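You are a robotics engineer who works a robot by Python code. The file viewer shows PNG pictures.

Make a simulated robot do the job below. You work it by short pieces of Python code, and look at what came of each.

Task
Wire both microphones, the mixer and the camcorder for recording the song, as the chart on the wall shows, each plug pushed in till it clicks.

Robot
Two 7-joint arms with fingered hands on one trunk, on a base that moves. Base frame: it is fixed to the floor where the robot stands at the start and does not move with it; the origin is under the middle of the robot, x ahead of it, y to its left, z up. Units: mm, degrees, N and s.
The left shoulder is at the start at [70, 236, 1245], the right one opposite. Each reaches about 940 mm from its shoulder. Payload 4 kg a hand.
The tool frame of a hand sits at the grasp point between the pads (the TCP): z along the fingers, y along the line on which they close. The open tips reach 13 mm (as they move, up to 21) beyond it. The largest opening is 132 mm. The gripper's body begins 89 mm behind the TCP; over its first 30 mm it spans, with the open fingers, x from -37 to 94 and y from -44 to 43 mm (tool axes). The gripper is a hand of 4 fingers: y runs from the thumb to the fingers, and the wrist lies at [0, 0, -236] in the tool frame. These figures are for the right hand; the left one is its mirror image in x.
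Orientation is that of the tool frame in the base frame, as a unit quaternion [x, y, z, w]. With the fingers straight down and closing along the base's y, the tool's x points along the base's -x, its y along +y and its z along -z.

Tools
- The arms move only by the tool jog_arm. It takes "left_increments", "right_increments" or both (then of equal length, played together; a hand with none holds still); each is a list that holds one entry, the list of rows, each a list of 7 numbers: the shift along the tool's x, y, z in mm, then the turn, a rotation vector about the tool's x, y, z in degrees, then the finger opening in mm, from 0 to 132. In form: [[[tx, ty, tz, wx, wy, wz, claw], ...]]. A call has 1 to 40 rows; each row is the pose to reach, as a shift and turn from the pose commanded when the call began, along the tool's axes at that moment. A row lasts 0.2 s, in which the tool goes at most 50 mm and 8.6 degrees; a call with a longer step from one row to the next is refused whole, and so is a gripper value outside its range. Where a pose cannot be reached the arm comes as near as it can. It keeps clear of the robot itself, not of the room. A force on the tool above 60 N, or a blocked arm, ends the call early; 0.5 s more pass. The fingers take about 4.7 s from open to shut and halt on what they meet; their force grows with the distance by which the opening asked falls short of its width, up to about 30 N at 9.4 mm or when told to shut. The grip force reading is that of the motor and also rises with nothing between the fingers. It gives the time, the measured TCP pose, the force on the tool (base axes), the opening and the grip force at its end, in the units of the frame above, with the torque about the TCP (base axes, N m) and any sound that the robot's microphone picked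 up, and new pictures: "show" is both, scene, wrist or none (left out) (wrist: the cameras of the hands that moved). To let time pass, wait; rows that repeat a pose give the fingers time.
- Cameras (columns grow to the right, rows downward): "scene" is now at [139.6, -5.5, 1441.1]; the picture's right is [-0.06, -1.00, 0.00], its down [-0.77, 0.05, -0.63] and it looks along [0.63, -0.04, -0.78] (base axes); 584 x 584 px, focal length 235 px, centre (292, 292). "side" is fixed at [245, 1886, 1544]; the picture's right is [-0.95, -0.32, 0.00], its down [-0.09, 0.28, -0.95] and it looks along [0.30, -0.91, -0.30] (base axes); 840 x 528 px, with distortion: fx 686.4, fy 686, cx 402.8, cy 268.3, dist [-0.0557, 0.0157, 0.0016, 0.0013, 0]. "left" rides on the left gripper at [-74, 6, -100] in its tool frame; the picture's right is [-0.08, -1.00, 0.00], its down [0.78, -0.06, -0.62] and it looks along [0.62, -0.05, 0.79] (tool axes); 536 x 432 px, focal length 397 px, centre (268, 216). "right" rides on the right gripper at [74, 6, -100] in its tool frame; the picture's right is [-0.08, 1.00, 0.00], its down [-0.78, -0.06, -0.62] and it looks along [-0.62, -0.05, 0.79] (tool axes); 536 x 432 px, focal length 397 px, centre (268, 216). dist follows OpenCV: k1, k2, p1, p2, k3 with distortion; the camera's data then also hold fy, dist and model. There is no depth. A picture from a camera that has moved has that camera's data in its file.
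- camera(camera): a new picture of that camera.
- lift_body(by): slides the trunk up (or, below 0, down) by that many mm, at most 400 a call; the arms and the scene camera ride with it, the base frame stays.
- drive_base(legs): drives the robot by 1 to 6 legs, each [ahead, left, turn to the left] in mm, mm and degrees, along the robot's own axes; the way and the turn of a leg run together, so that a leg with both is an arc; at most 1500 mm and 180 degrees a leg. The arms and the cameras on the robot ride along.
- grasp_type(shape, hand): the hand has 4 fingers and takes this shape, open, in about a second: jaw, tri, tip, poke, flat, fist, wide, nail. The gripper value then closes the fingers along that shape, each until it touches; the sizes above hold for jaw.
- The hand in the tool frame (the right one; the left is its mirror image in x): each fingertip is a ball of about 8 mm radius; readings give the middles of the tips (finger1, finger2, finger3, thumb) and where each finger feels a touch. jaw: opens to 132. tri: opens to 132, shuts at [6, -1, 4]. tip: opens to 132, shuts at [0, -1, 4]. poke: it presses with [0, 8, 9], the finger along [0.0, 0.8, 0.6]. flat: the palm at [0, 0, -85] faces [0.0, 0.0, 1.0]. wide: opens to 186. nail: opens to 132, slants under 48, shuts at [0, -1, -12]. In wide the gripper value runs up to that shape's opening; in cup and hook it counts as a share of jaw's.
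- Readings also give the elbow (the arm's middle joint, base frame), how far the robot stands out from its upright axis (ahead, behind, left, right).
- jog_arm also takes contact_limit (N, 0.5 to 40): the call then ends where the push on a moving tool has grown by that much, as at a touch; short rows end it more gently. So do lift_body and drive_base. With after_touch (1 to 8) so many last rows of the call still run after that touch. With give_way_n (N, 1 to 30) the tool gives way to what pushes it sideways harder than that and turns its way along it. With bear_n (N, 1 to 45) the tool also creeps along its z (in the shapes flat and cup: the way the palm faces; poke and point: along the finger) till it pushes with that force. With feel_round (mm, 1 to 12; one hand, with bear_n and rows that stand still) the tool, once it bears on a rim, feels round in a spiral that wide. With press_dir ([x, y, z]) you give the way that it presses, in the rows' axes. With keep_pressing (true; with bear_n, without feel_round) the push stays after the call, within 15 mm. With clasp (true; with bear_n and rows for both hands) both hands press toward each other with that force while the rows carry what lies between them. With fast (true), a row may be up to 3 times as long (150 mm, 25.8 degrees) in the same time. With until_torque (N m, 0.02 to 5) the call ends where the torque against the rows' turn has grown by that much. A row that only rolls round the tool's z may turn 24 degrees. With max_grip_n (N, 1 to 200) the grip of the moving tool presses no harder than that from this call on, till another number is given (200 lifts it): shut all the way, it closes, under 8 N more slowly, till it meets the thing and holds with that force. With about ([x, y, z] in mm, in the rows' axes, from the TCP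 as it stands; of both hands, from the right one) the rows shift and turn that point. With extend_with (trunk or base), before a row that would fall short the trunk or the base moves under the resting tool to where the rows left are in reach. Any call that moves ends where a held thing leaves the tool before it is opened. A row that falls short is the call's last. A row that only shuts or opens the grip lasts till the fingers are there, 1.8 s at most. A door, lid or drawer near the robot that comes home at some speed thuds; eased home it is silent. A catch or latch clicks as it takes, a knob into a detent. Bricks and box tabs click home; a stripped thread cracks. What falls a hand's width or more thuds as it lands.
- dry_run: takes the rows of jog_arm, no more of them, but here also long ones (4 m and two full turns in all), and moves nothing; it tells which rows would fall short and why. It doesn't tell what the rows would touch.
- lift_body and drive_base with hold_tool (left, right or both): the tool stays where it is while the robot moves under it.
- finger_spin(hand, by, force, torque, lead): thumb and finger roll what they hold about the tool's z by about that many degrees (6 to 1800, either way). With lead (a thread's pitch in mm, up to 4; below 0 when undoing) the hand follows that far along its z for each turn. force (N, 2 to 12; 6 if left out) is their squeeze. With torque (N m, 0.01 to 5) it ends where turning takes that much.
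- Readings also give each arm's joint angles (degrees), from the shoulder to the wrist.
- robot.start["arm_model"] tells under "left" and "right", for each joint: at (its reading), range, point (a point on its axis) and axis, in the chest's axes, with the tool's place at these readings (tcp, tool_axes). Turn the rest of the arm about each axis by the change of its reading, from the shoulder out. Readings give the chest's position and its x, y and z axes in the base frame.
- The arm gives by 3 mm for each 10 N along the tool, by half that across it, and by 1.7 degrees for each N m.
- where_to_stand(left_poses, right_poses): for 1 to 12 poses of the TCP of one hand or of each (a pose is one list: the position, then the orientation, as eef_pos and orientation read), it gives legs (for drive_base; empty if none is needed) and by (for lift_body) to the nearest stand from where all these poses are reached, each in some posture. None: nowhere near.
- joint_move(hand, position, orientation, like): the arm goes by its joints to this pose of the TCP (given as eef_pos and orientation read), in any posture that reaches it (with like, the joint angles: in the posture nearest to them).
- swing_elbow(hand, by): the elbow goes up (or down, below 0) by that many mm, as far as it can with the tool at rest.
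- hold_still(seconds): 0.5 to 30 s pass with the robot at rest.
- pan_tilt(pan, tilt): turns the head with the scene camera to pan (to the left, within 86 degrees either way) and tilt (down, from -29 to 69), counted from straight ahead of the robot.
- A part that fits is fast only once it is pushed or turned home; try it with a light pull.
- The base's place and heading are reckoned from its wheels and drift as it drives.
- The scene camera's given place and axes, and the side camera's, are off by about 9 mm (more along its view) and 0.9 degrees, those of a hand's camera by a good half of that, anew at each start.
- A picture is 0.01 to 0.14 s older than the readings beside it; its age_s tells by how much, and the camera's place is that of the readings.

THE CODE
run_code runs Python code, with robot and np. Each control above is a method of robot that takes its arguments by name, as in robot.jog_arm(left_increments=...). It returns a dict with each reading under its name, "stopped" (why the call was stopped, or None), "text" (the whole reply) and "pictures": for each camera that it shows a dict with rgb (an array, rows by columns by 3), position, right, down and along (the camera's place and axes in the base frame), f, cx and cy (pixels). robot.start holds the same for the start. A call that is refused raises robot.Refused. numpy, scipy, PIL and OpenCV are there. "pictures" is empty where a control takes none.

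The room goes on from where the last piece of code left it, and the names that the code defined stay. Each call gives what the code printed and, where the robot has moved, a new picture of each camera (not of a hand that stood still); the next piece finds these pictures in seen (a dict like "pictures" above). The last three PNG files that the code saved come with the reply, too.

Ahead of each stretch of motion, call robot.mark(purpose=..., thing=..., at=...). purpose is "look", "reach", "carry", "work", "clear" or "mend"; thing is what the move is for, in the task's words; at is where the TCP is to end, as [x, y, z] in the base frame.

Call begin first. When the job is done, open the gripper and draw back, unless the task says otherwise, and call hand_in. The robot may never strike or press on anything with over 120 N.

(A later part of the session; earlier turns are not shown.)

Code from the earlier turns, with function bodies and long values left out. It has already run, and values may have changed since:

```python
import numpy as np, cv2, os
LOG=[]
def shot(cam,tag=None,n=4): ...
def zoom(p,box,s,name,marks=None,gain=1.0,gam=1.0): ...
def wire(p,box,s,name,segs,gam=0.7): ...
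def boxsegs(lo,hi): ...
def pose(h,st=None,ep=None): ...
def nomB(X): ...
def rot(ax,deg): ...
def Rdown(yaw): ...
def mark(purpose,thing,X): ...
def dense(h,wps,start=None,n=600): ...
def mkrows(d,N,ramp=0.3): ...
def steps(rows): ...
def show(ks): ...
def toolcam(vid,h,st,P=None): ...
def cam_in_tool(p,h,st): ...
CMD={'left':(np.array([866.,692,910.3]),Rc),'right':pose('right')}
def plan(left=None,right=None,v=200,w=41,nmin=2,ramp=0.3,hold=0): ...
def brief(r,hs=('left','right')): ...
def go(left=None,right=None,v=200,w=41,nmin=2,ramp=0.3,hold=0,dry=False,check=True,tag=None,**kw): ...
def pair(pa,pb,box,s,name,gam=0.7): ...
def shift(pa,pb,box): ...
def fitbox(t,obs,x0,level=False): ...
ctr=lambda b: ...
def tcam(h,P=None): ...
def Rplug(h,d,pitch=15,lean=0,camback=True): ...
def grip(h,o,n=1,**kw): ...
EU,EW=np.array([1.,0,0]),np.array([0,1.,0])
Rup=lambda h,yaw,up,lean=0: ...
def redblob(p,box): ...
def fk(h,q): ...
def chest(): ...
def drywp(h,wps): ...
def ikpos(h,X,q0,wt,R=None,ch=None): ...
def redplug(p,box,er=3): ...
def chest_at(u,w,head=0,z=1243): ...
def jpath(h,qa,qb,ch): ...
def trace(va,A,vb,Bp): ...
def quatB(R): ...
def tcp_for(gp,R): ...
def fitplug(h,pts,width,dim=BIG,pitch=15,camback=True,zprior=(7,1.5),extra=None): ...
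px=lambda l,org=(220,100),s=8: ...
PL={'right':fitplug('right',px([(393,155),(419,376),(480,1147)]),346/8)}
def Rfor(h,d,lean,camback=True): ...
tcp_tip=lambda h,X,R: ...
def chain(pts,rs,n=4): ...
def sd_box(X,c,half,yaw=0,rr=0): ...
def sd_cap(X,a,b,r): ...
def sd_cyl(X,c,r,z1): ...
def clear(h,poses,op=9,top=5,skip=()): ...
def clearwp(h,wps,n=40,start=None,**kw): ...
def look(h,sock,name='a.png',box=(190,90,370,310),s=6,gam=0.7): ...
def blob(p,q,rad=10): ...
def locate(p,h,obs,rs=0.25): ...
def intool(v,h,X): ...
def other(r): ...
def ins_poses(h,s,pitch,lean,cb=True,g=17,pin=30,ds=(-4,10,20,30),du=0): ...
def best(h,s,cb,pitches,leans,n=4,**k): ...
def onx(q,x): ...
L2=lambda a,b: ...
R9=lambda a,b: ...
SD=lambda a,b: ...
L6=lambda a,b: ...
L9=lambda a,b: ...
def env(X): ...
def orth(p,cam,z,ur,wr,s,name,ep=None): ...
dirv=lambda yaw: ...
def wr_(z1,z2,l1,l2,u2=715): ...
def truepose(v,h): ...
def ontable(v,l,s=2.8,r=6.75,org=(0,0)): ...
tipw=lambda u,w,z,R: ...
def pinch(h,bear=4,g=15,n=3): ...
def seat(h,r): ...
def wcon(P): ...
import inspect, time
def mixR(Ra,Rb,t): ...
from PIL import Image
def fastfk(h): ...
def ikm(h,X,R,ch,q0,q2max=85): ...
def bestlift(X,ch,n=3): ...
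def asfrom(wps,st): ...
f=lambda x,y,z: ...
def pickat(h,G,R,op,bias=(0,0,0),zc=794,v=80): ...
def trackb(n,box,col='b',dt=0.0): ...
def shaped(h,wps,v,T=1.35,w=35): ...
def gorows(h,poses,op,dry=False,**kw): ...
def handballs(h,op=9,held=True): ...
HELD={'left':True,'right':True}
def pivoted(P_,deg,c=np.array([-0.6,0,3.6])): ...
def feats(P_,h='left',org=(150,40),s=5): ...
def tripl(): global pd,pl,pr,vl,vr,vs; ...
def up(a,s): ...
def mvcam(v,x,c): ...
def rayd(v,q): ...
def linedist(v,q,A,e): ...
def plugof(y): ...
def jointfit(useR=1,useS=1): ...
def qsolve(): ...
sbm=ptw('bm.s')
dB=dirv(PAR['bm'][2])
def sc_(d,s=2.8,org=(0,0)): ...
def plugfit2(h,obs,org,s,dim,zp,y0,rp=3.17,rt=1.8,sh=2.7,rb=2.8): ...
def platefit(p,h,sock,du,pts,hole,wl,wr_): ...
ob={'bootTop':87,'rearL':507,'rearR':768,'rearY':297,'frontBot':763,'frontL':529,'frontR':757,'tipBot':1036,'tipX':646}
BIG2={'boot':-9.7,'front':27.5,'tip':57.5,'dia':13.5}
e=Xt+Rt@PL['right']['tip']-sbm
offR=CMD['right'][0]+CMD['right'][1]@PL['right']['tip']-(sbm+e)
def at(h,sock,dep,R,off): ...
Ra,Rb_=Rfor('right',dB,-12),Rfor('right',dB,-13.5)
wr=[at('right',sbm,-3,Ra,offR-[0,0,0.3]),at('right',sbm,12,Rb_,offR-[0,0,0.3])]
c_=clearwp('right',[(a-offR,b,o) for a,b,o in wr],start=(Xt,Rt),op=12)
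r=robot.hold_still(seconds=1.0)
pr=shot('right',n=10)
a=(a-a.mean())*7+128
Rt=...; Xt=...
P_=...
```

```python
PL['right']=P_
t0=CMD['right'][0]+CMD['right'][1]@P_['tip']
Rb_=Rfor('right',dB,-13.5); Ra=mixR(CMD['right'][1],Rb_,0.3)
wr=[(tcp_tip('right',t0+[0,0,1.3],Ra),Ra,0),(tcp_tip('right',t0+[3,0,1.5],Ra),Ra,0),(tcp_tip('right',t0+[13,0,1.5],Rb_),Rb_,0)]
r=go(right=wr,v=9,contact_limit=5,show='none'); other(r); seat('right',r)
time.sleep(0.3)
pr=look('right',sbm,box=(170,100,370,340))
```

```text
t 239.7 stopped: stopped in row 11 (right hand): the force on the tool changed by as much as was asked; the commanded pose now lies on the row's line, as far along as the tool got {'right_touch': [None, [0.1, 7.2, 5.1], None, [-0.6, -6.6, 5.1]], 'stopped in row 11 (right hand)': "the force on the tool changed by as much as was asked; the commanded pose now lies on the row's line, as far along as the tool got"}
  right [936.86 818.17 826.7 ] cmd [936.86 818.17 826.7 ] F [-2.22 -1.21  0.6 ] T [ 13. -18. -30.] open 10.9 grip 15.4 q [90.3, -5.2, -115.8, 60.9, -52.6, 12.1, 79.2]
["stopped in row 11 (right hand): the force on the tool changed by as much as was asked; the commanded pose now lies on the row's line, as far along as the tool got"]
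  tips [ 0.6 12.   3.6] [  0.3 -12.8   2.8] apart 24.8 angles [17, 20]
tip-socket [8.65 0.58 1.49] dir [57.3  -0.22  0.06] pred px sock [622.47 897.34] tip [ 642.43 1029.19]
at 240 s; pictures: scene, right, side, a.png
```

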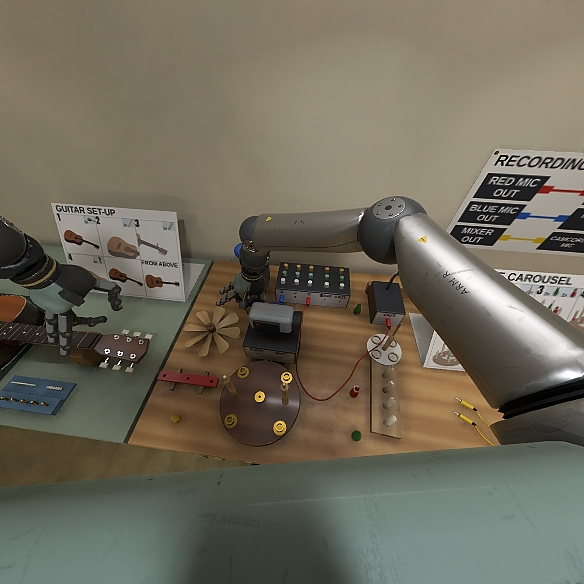

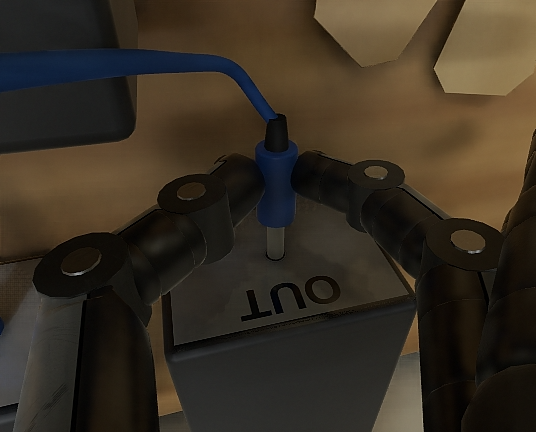

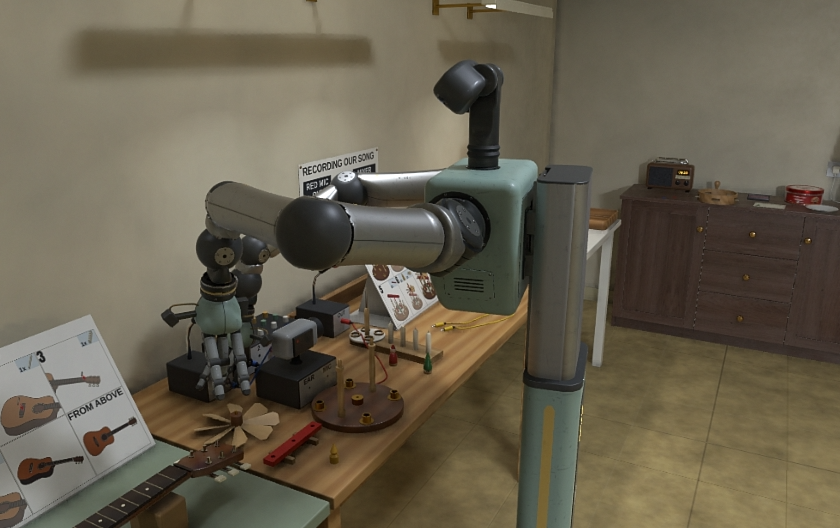

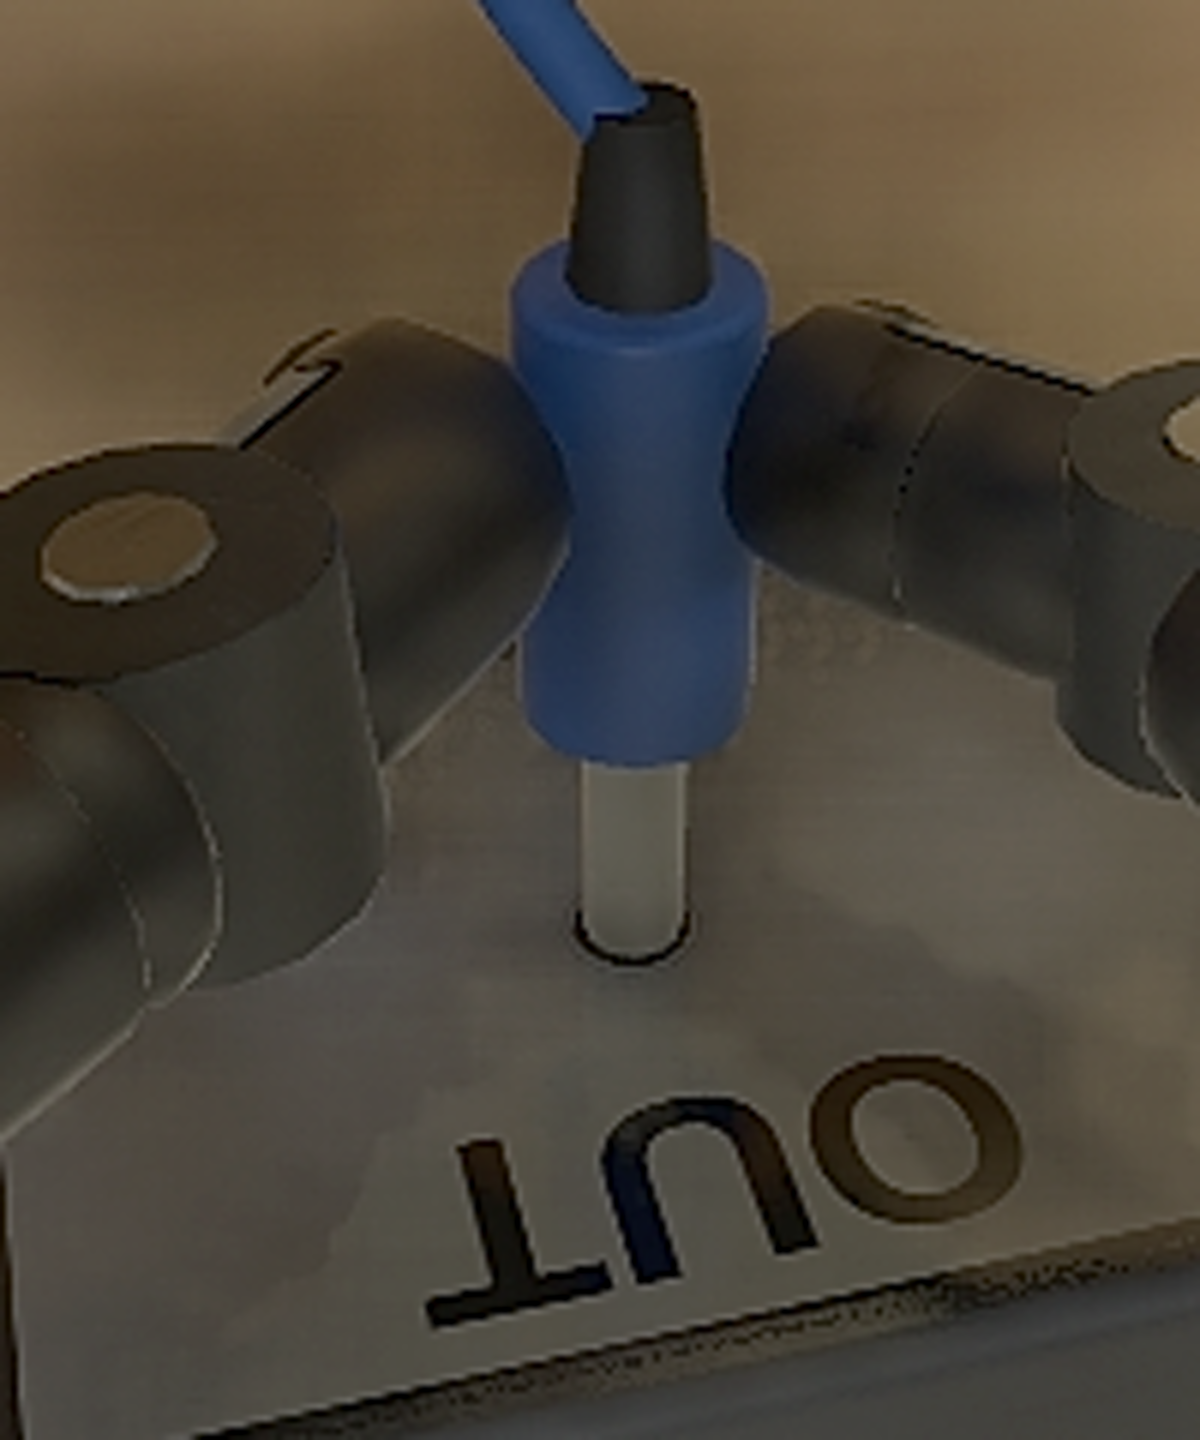

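```python
C0=CMD['right'][0].copy(); Rc_=Rfor('right',dB,-14.5)
r=go(right=[(C0+[9,-0.5,0],Rc_,0)],v=10,contact_limit=11,show='none'); other(r); seat('right',r)
time.sleep(0.5)
pr=look('right',sbm,box=(170,100,370,340)); zoom(pr,(140,160,440,370),5,'b.png',gam=0.5)
```

```text
t 241.3 stopped: None {'right_touch': [None, [-0.6, 6.6, 5.0], None, [-1.1, -7.1, 4.6]]}
  right [944.27 817.44 827.1 ] cmd [945.86 817.67 826.7 ] F [-6.42 -2.17  2.8 ] T [-30.  56. -40.] open 11.0 grip 15.2 q [89.9, -5.1, -115.9, 59.1, -51.9, 13.3, 77.7]
[]
  tips [ 0.6 12.   3.6] [  0.3 -12.8   2.8] apart 24.8 angles [15, 18]
tip-socket [16.03  0.05  1.67] dir [57.3  -0.05 -0.24] pred px sock [642.71 823.7 ] tip [ 642.43 1029.19]
at 241 s; pictures: scene, right, side, a.png, b.png
```

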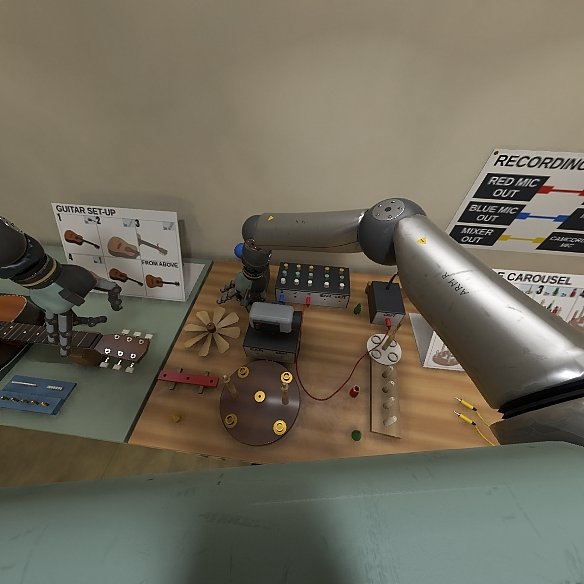

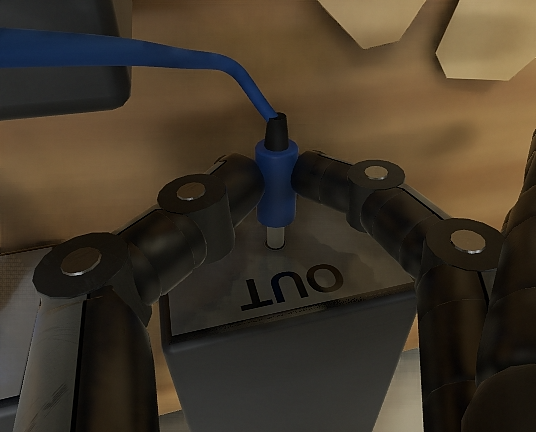

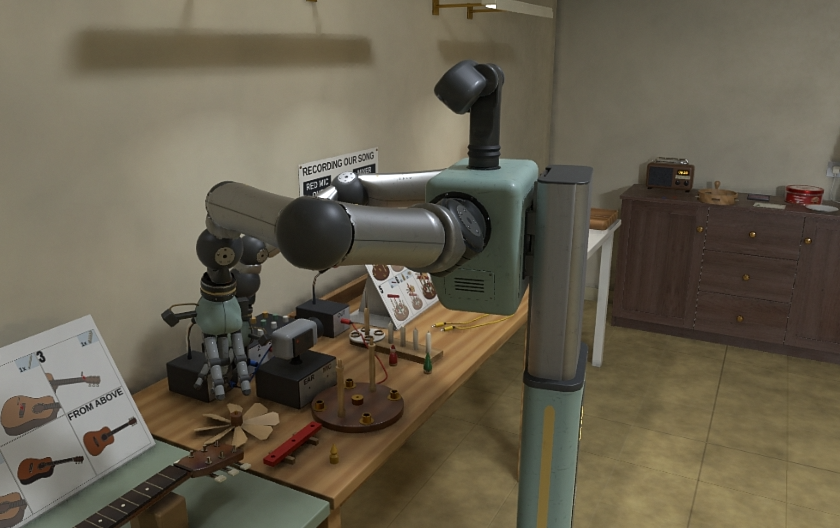

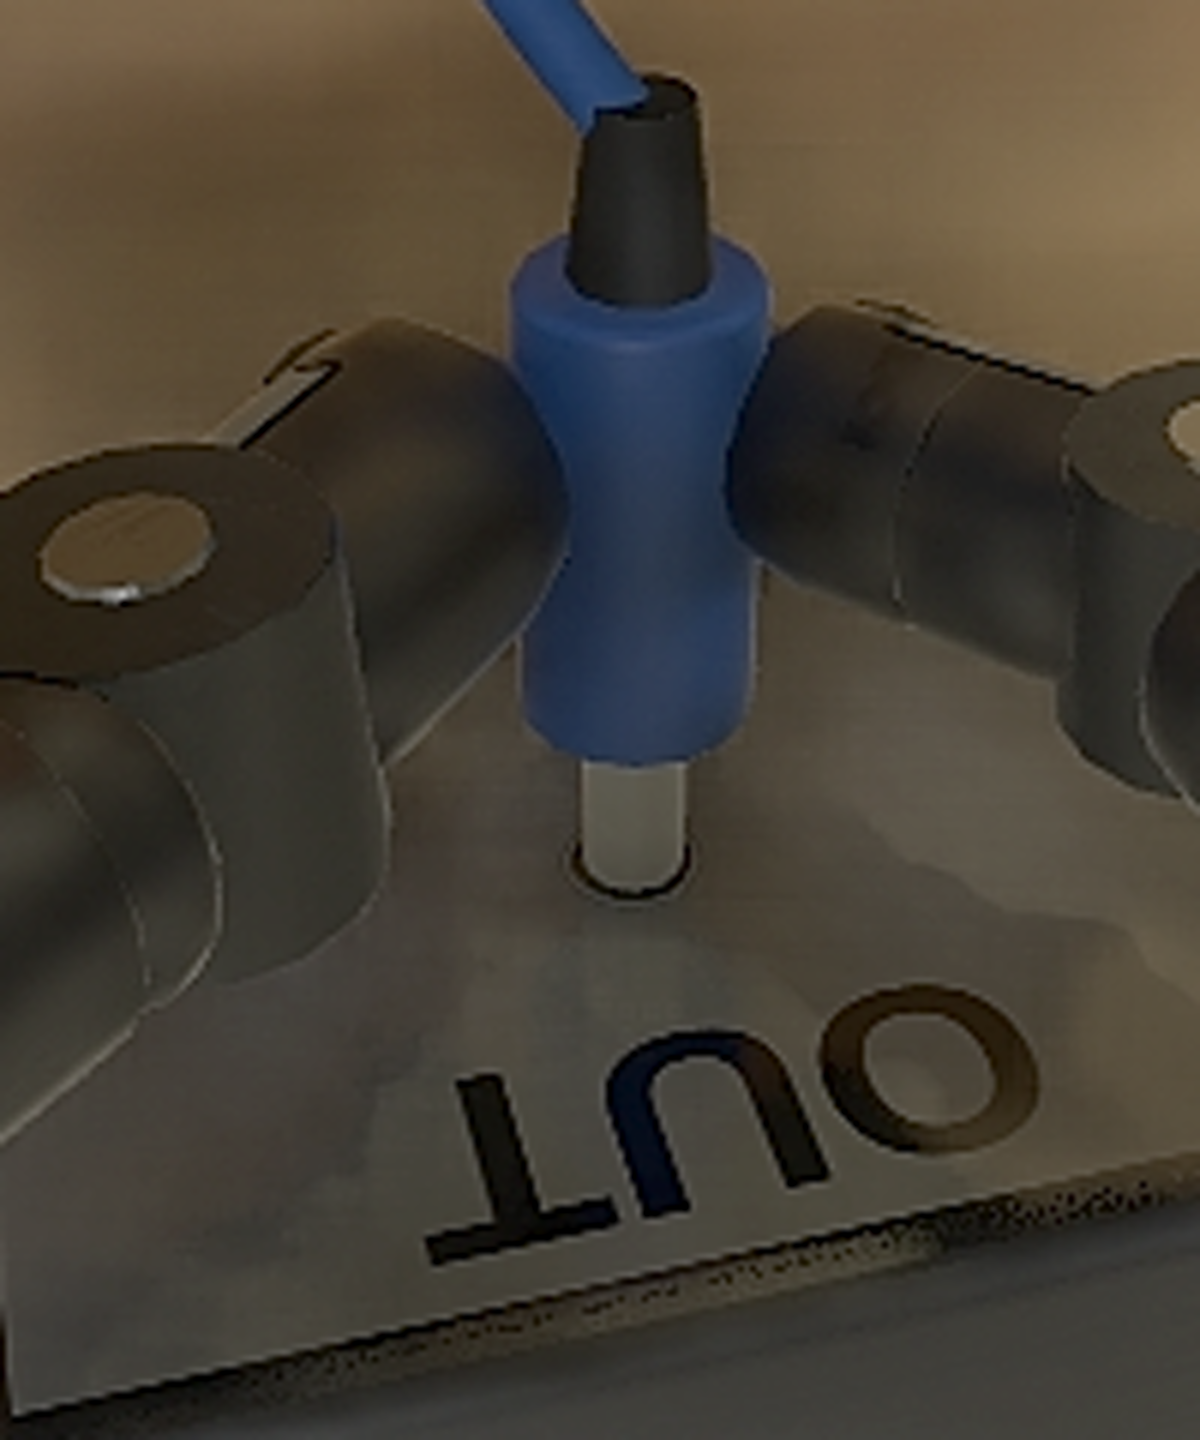

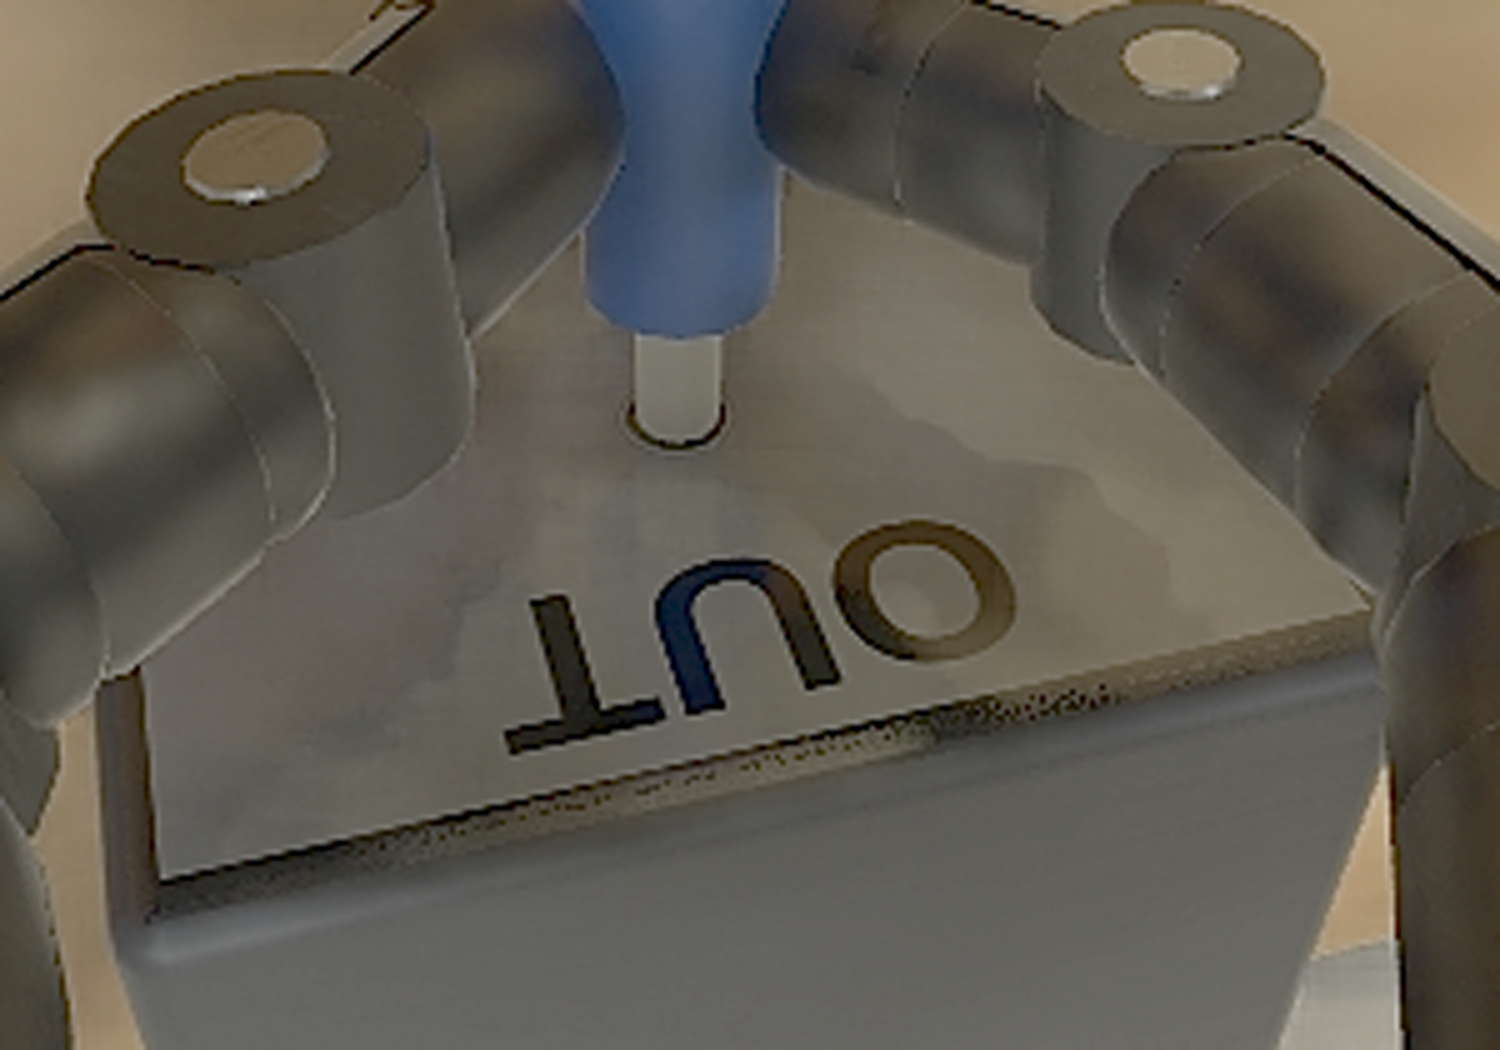

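```python
C0=CMD['right'][0].copy(); Rg=Rplug('right',dB,8,-15.5)
r=go(right=[(C0+[-3.5,-0.5,0.6],Rc_,18)],v=15,nmin=3,show='none'); other(r)
assert r['right_gripper_width']>15
r=go(right=[(C0+[-6.5,0.4,-1.6],Rg,18)],v=20,w=15,nmin=3,show='none'); other(r)
time.sleep(0.4)
pr=shot('right'); zoom(pr,(170,100,370,340),6,'a.png',gam=0.6); zoom(pr,(140,160,440,370),5,'b.png',gam=0.5)
```

```text
t 242.3 stopped: None {}
  right [945.   817.96 828.7 ] cmd [942.36 817.17 827.3 ] F [-0.75 -0.34  0.  ] T [-12.   8. -10.] open 15.8 grip 0.1 q [90.1, -4.6, -115.6, 60.2, -51.9, 12.5, 78.0]
[]
t 243.4 stopped: None {}
  right [940.68 818.99 825.7 ] cmd [939.36 818.07 825.1 ] F [-0.31 -0.56 -0.1 ] T [-31.   5.  10.] open 19.0 grip 0.0 q [89.5, -2.1, -114.0, 67.6, -50.7, 2.2, 85.1]
[]
at 243 s; pictures: scene, right, side, a.png, b.png
```

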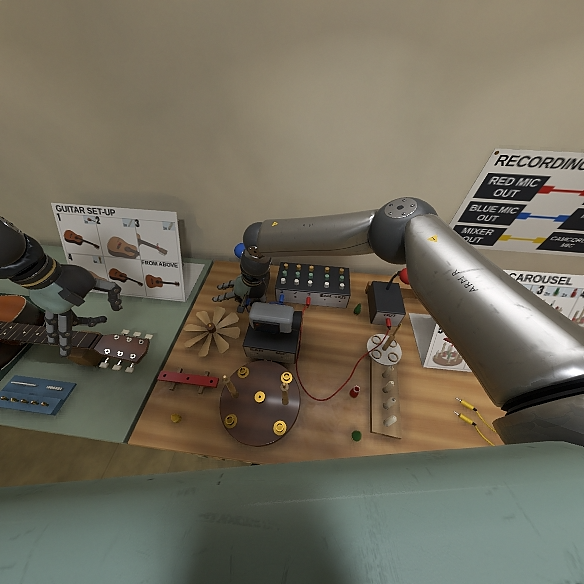

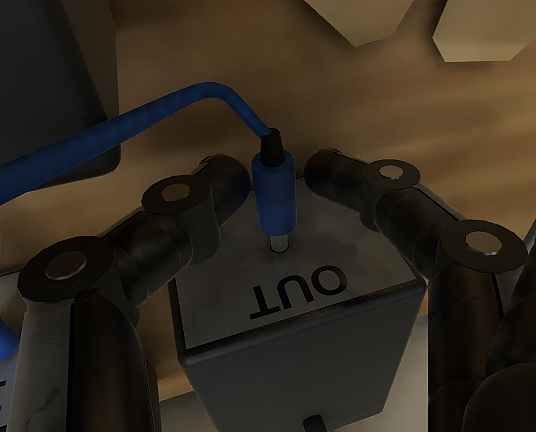

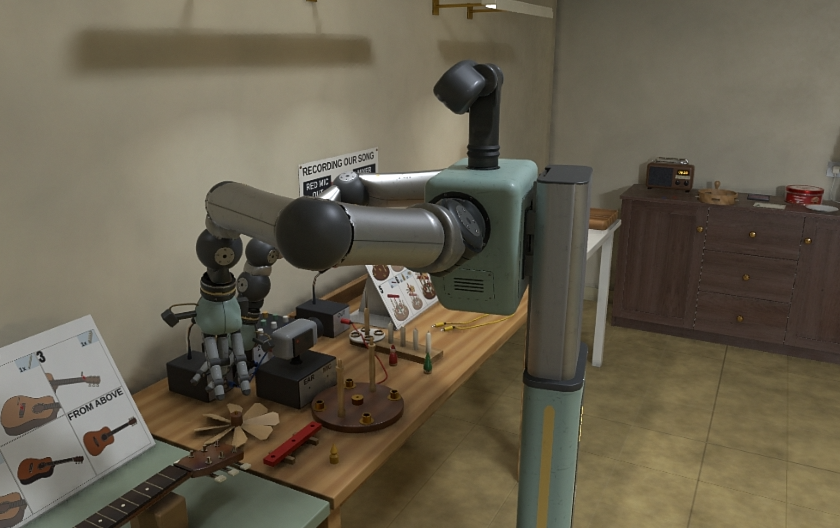

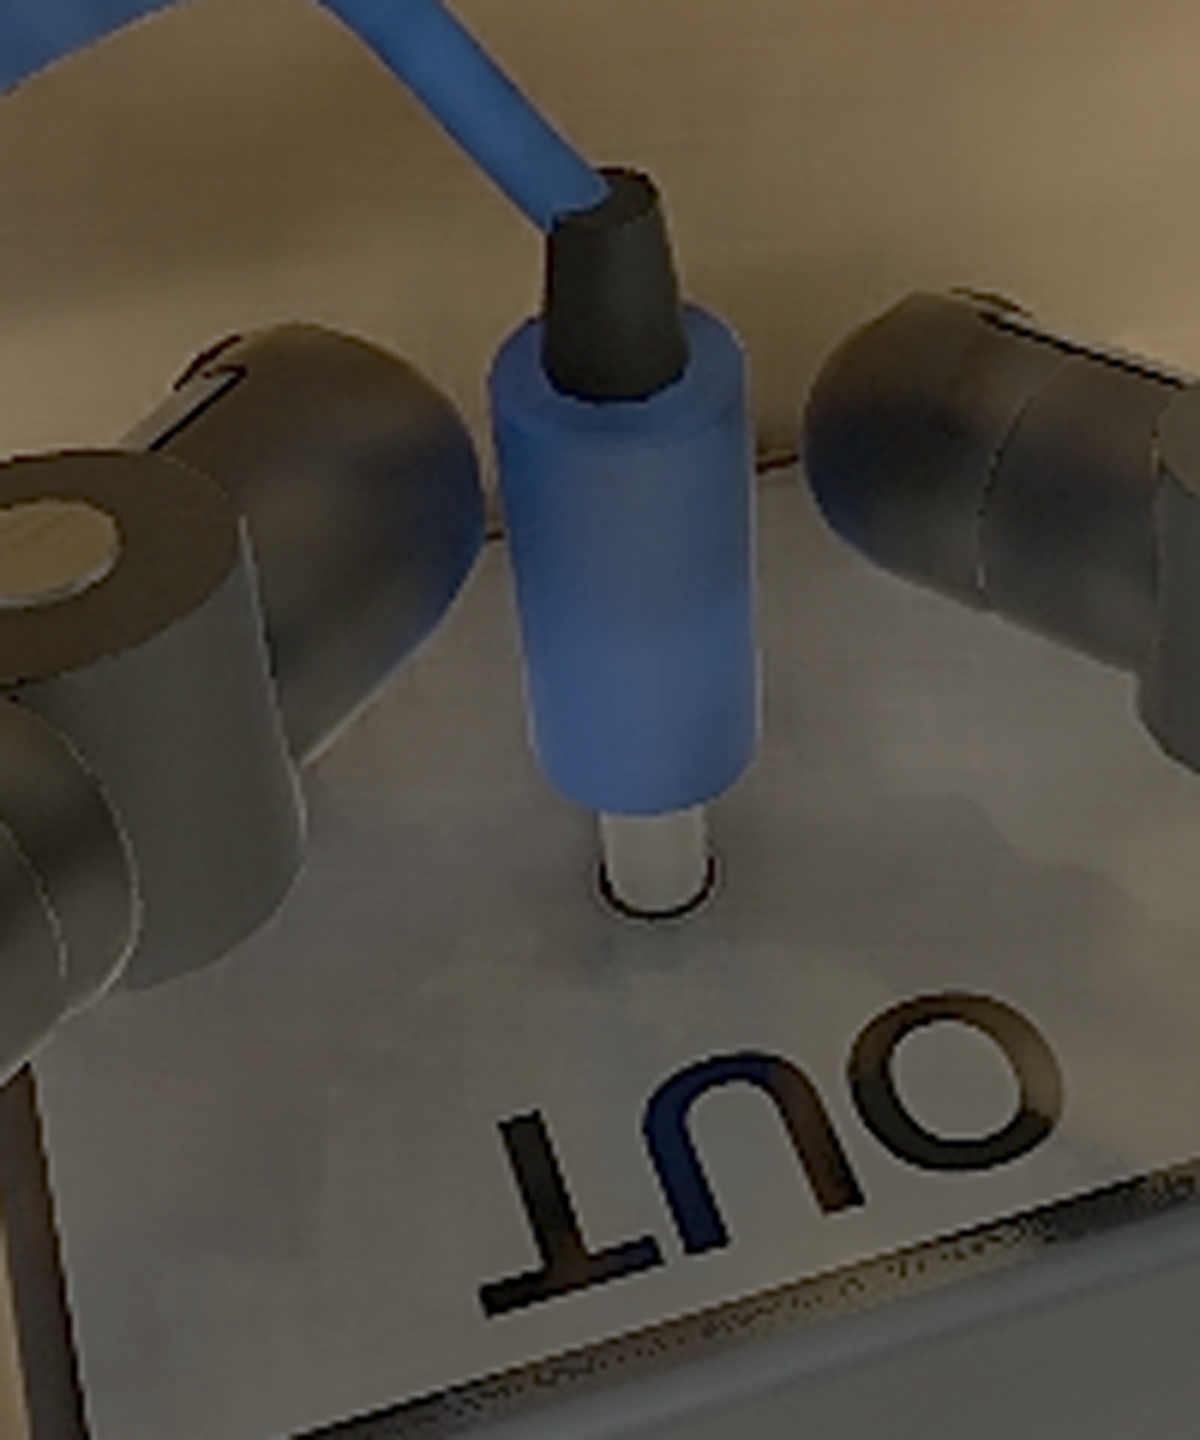

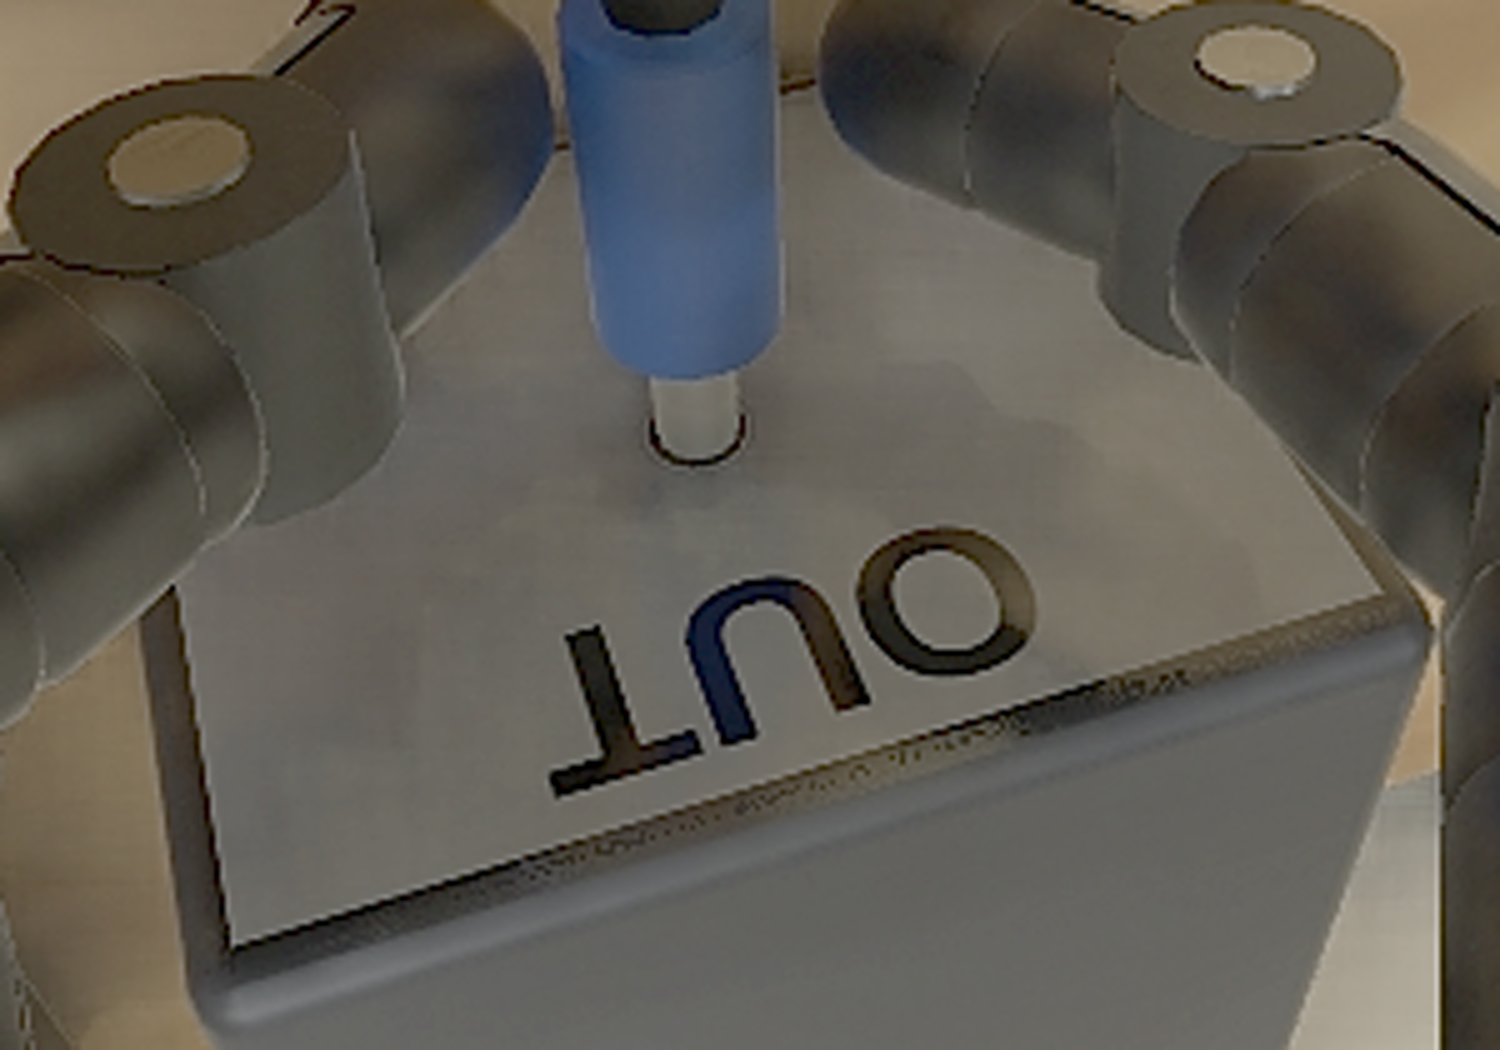

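```python
Xt,Rt=platefit(pr,'right',sbm,dB,sc_({'Rt':(232,949),'Lt':(1385,592)},5,(140,160)),px([(657,877)],(170,100),6)[0],41.5,41.5)
H_=Rt.T@(sbm-Xt); d_=Rt.T@dB; print('hole in tool',H_,'axis at x=0',H_-d_*H_[0]/d_[0],d_)
P_=plugfit2('right',{'bootTop':168,'rearL':488,'rearR':749,'rearY':372,'frontBot':814,'frontL':532,'frontR':759},(170,100),6,BIG2,(4,3),[9,0,4,8,0,-1]); print(P_['front'],P_['d'])
zoom(LOG[68][2],(170,100,370,340),6,'a.png',gam=0.6); print(LOG[69][3]['right_touch'],LOG[69][3]['right_fingertips'])
```

```text
pose [-3.06  0.24 -0.9  -0.05 -0.03  0.04 -0.29 -0.02  0.06  0.  ] +- [0.69 0.2  0.58] res [-0.1  0.1 -0.  -0.   0.2 -0.2]
hole in tool [-35.19  -1.21  10.13] axis at x=0 [ 0.   -1.36  5.25] [-0.99  0.    0.14]
plug [ 8.41 -0.69  2.89  7.19 -0.78] res [-0.5  0.1 -0.1  0.4 -0.   0.2 -0.2 -0.4]
[-18.93  -0.95   5.28] [-0.99 -0.01  0.13]
[None, [0.6, 6.6, 4.7], None, [-0.1, -7.1, 2.5]] [[22.8, 82.5, 2.1], [-0.2, 11.5, 4.0], [-22.4, 83.3, 2.6], [-0.4, -13.3, 2.4]]
at 243 s; pictures: a.png
```

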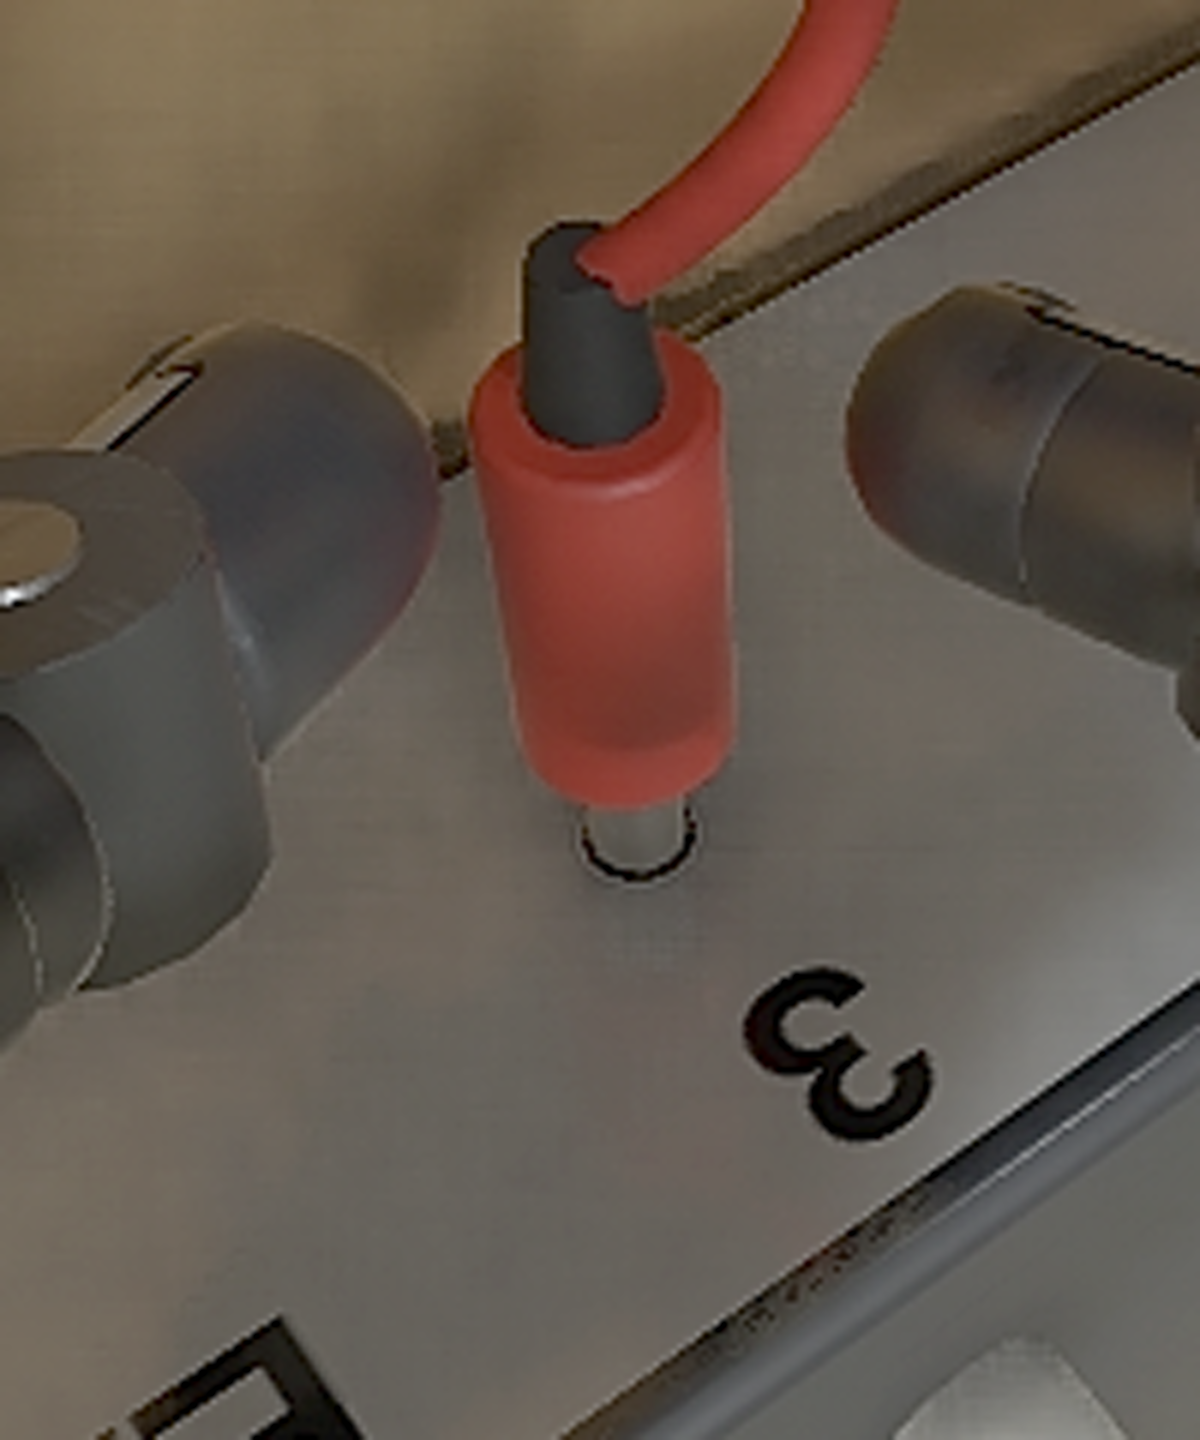

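```python
plugfit2('right',{'bootTop':221,'rearL':469,'rearR':724,'rearY':415,'frontBot':807,'frontL':519,'frontR':739},(170,100),6,BIG2,(4,3),[9,0,4,8,0,-1])
X=CMD['right'][0]+Rg@[0,-0.4,1.0]
r=go(right=[(X,Rg,0)],v=20,nmin=2,hold=2,max_grip_n=30,show='none'); other(r); seat('right',r)
pr=shot('right'); zoom(pr,(170,100,370,340),4,'a.png',gam=0.6)
```

```text
plug [ 5.79 -1.96  3.85 14.38 -0.21] res [ 0.3 -0.2  0.2 -0.3  0.1  0.2 -0.2 -0. ]
t 245.3 stopped: None {'right_touch': [None, [0.2, 6.6, 2.8], None, [0.4, -6.5, 2.6]]}
  right [941.37 818.49 824.4 ] cmd [939.5  817.95 824.04] F [-0.14 -0.15  0.26] T [ -6. -21.  10.] open 12.6 grip 30.2 q [89.5, -2.0, -114.0, 67.6, -50.7, 2.2, 85.0]
[]
  tips [-0.1 11.3  4. ] [ -0.1 -12.8   2.5] apart 24.1 angles [-14, 1]
at 245 s; pictures: scene, right, side, a.png
```

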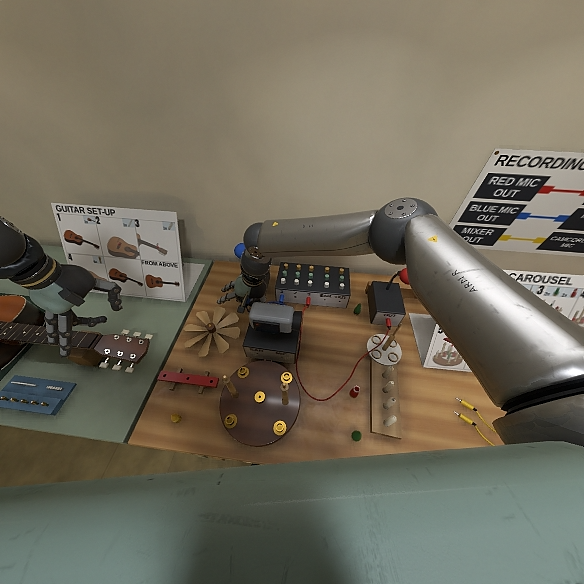

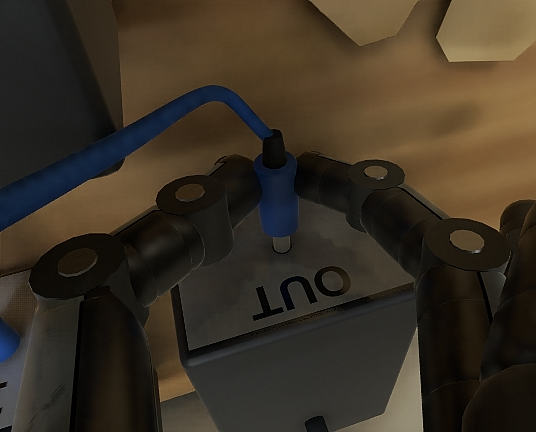

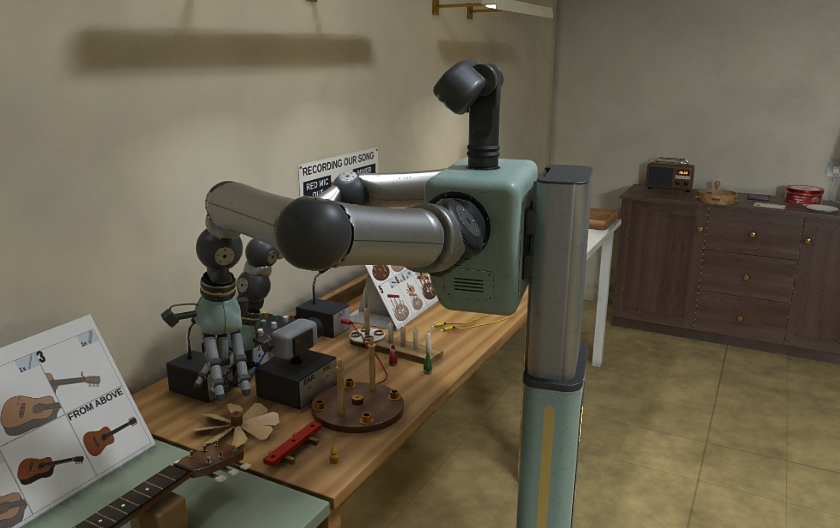

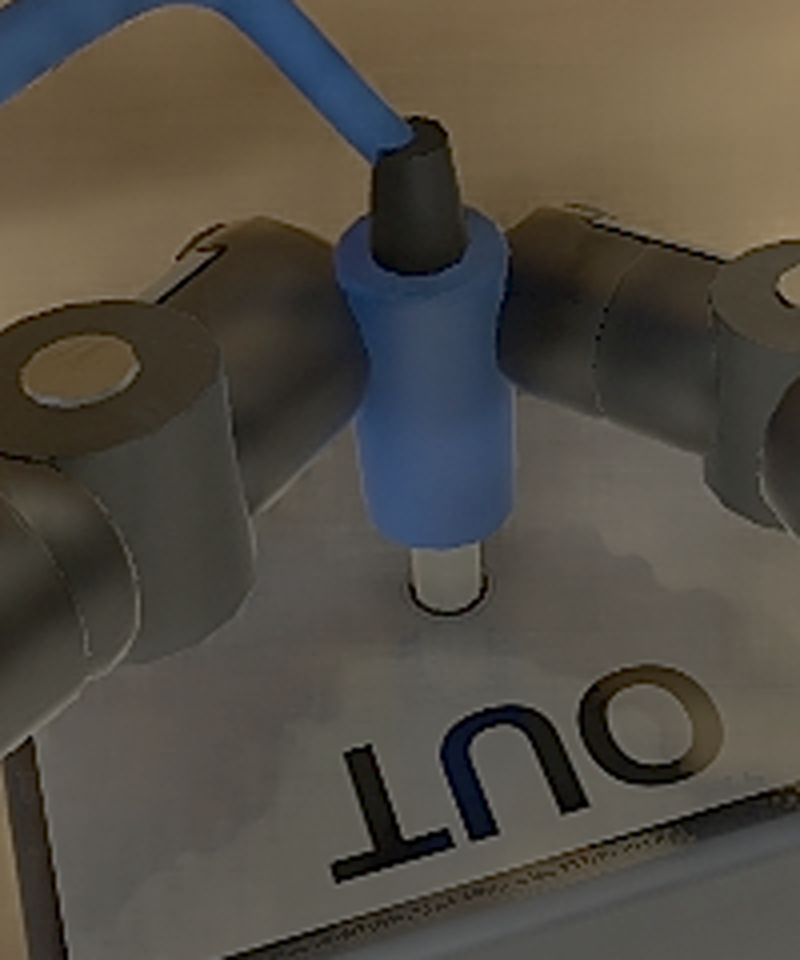

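```python
C0=CMD['right'][0].copy()
r=go(right=[(C0+[22.5,0,0.3],Rg,0)],v=12,ramp=0.4,contact_limit=27,show='none'); other(r); seat('right',r)
time.sleep(0.3)
pr=shot('right'); zoom(pr,(170,100,370,340),4,'a.png',gam=0.6)
```

```text
t 248.2 stopped: None {'right_touch': [None, [-0.5, 6.5, 2.6], None, [-0.3, -6.8, 3.5]], 'heard': 'snap'}
  right [956.69 818.92 825.4 ] cmd [962.   817.95 824.34] F [-15.05  -3.32   0.9 ] T [ -9.  49. -60.] open 12.6 grip 29.7 q [88.9, -3.5, -114.5, 62.1, -50.7, 5.6, 81.9]
['heard: snap']
  tips [-0.1 11.3  4. ] [ -0.1 -12.8   2.5] apart 24.1 angles [-16, 9]
at 248 s; pictures: scene, right, side, a.png
```

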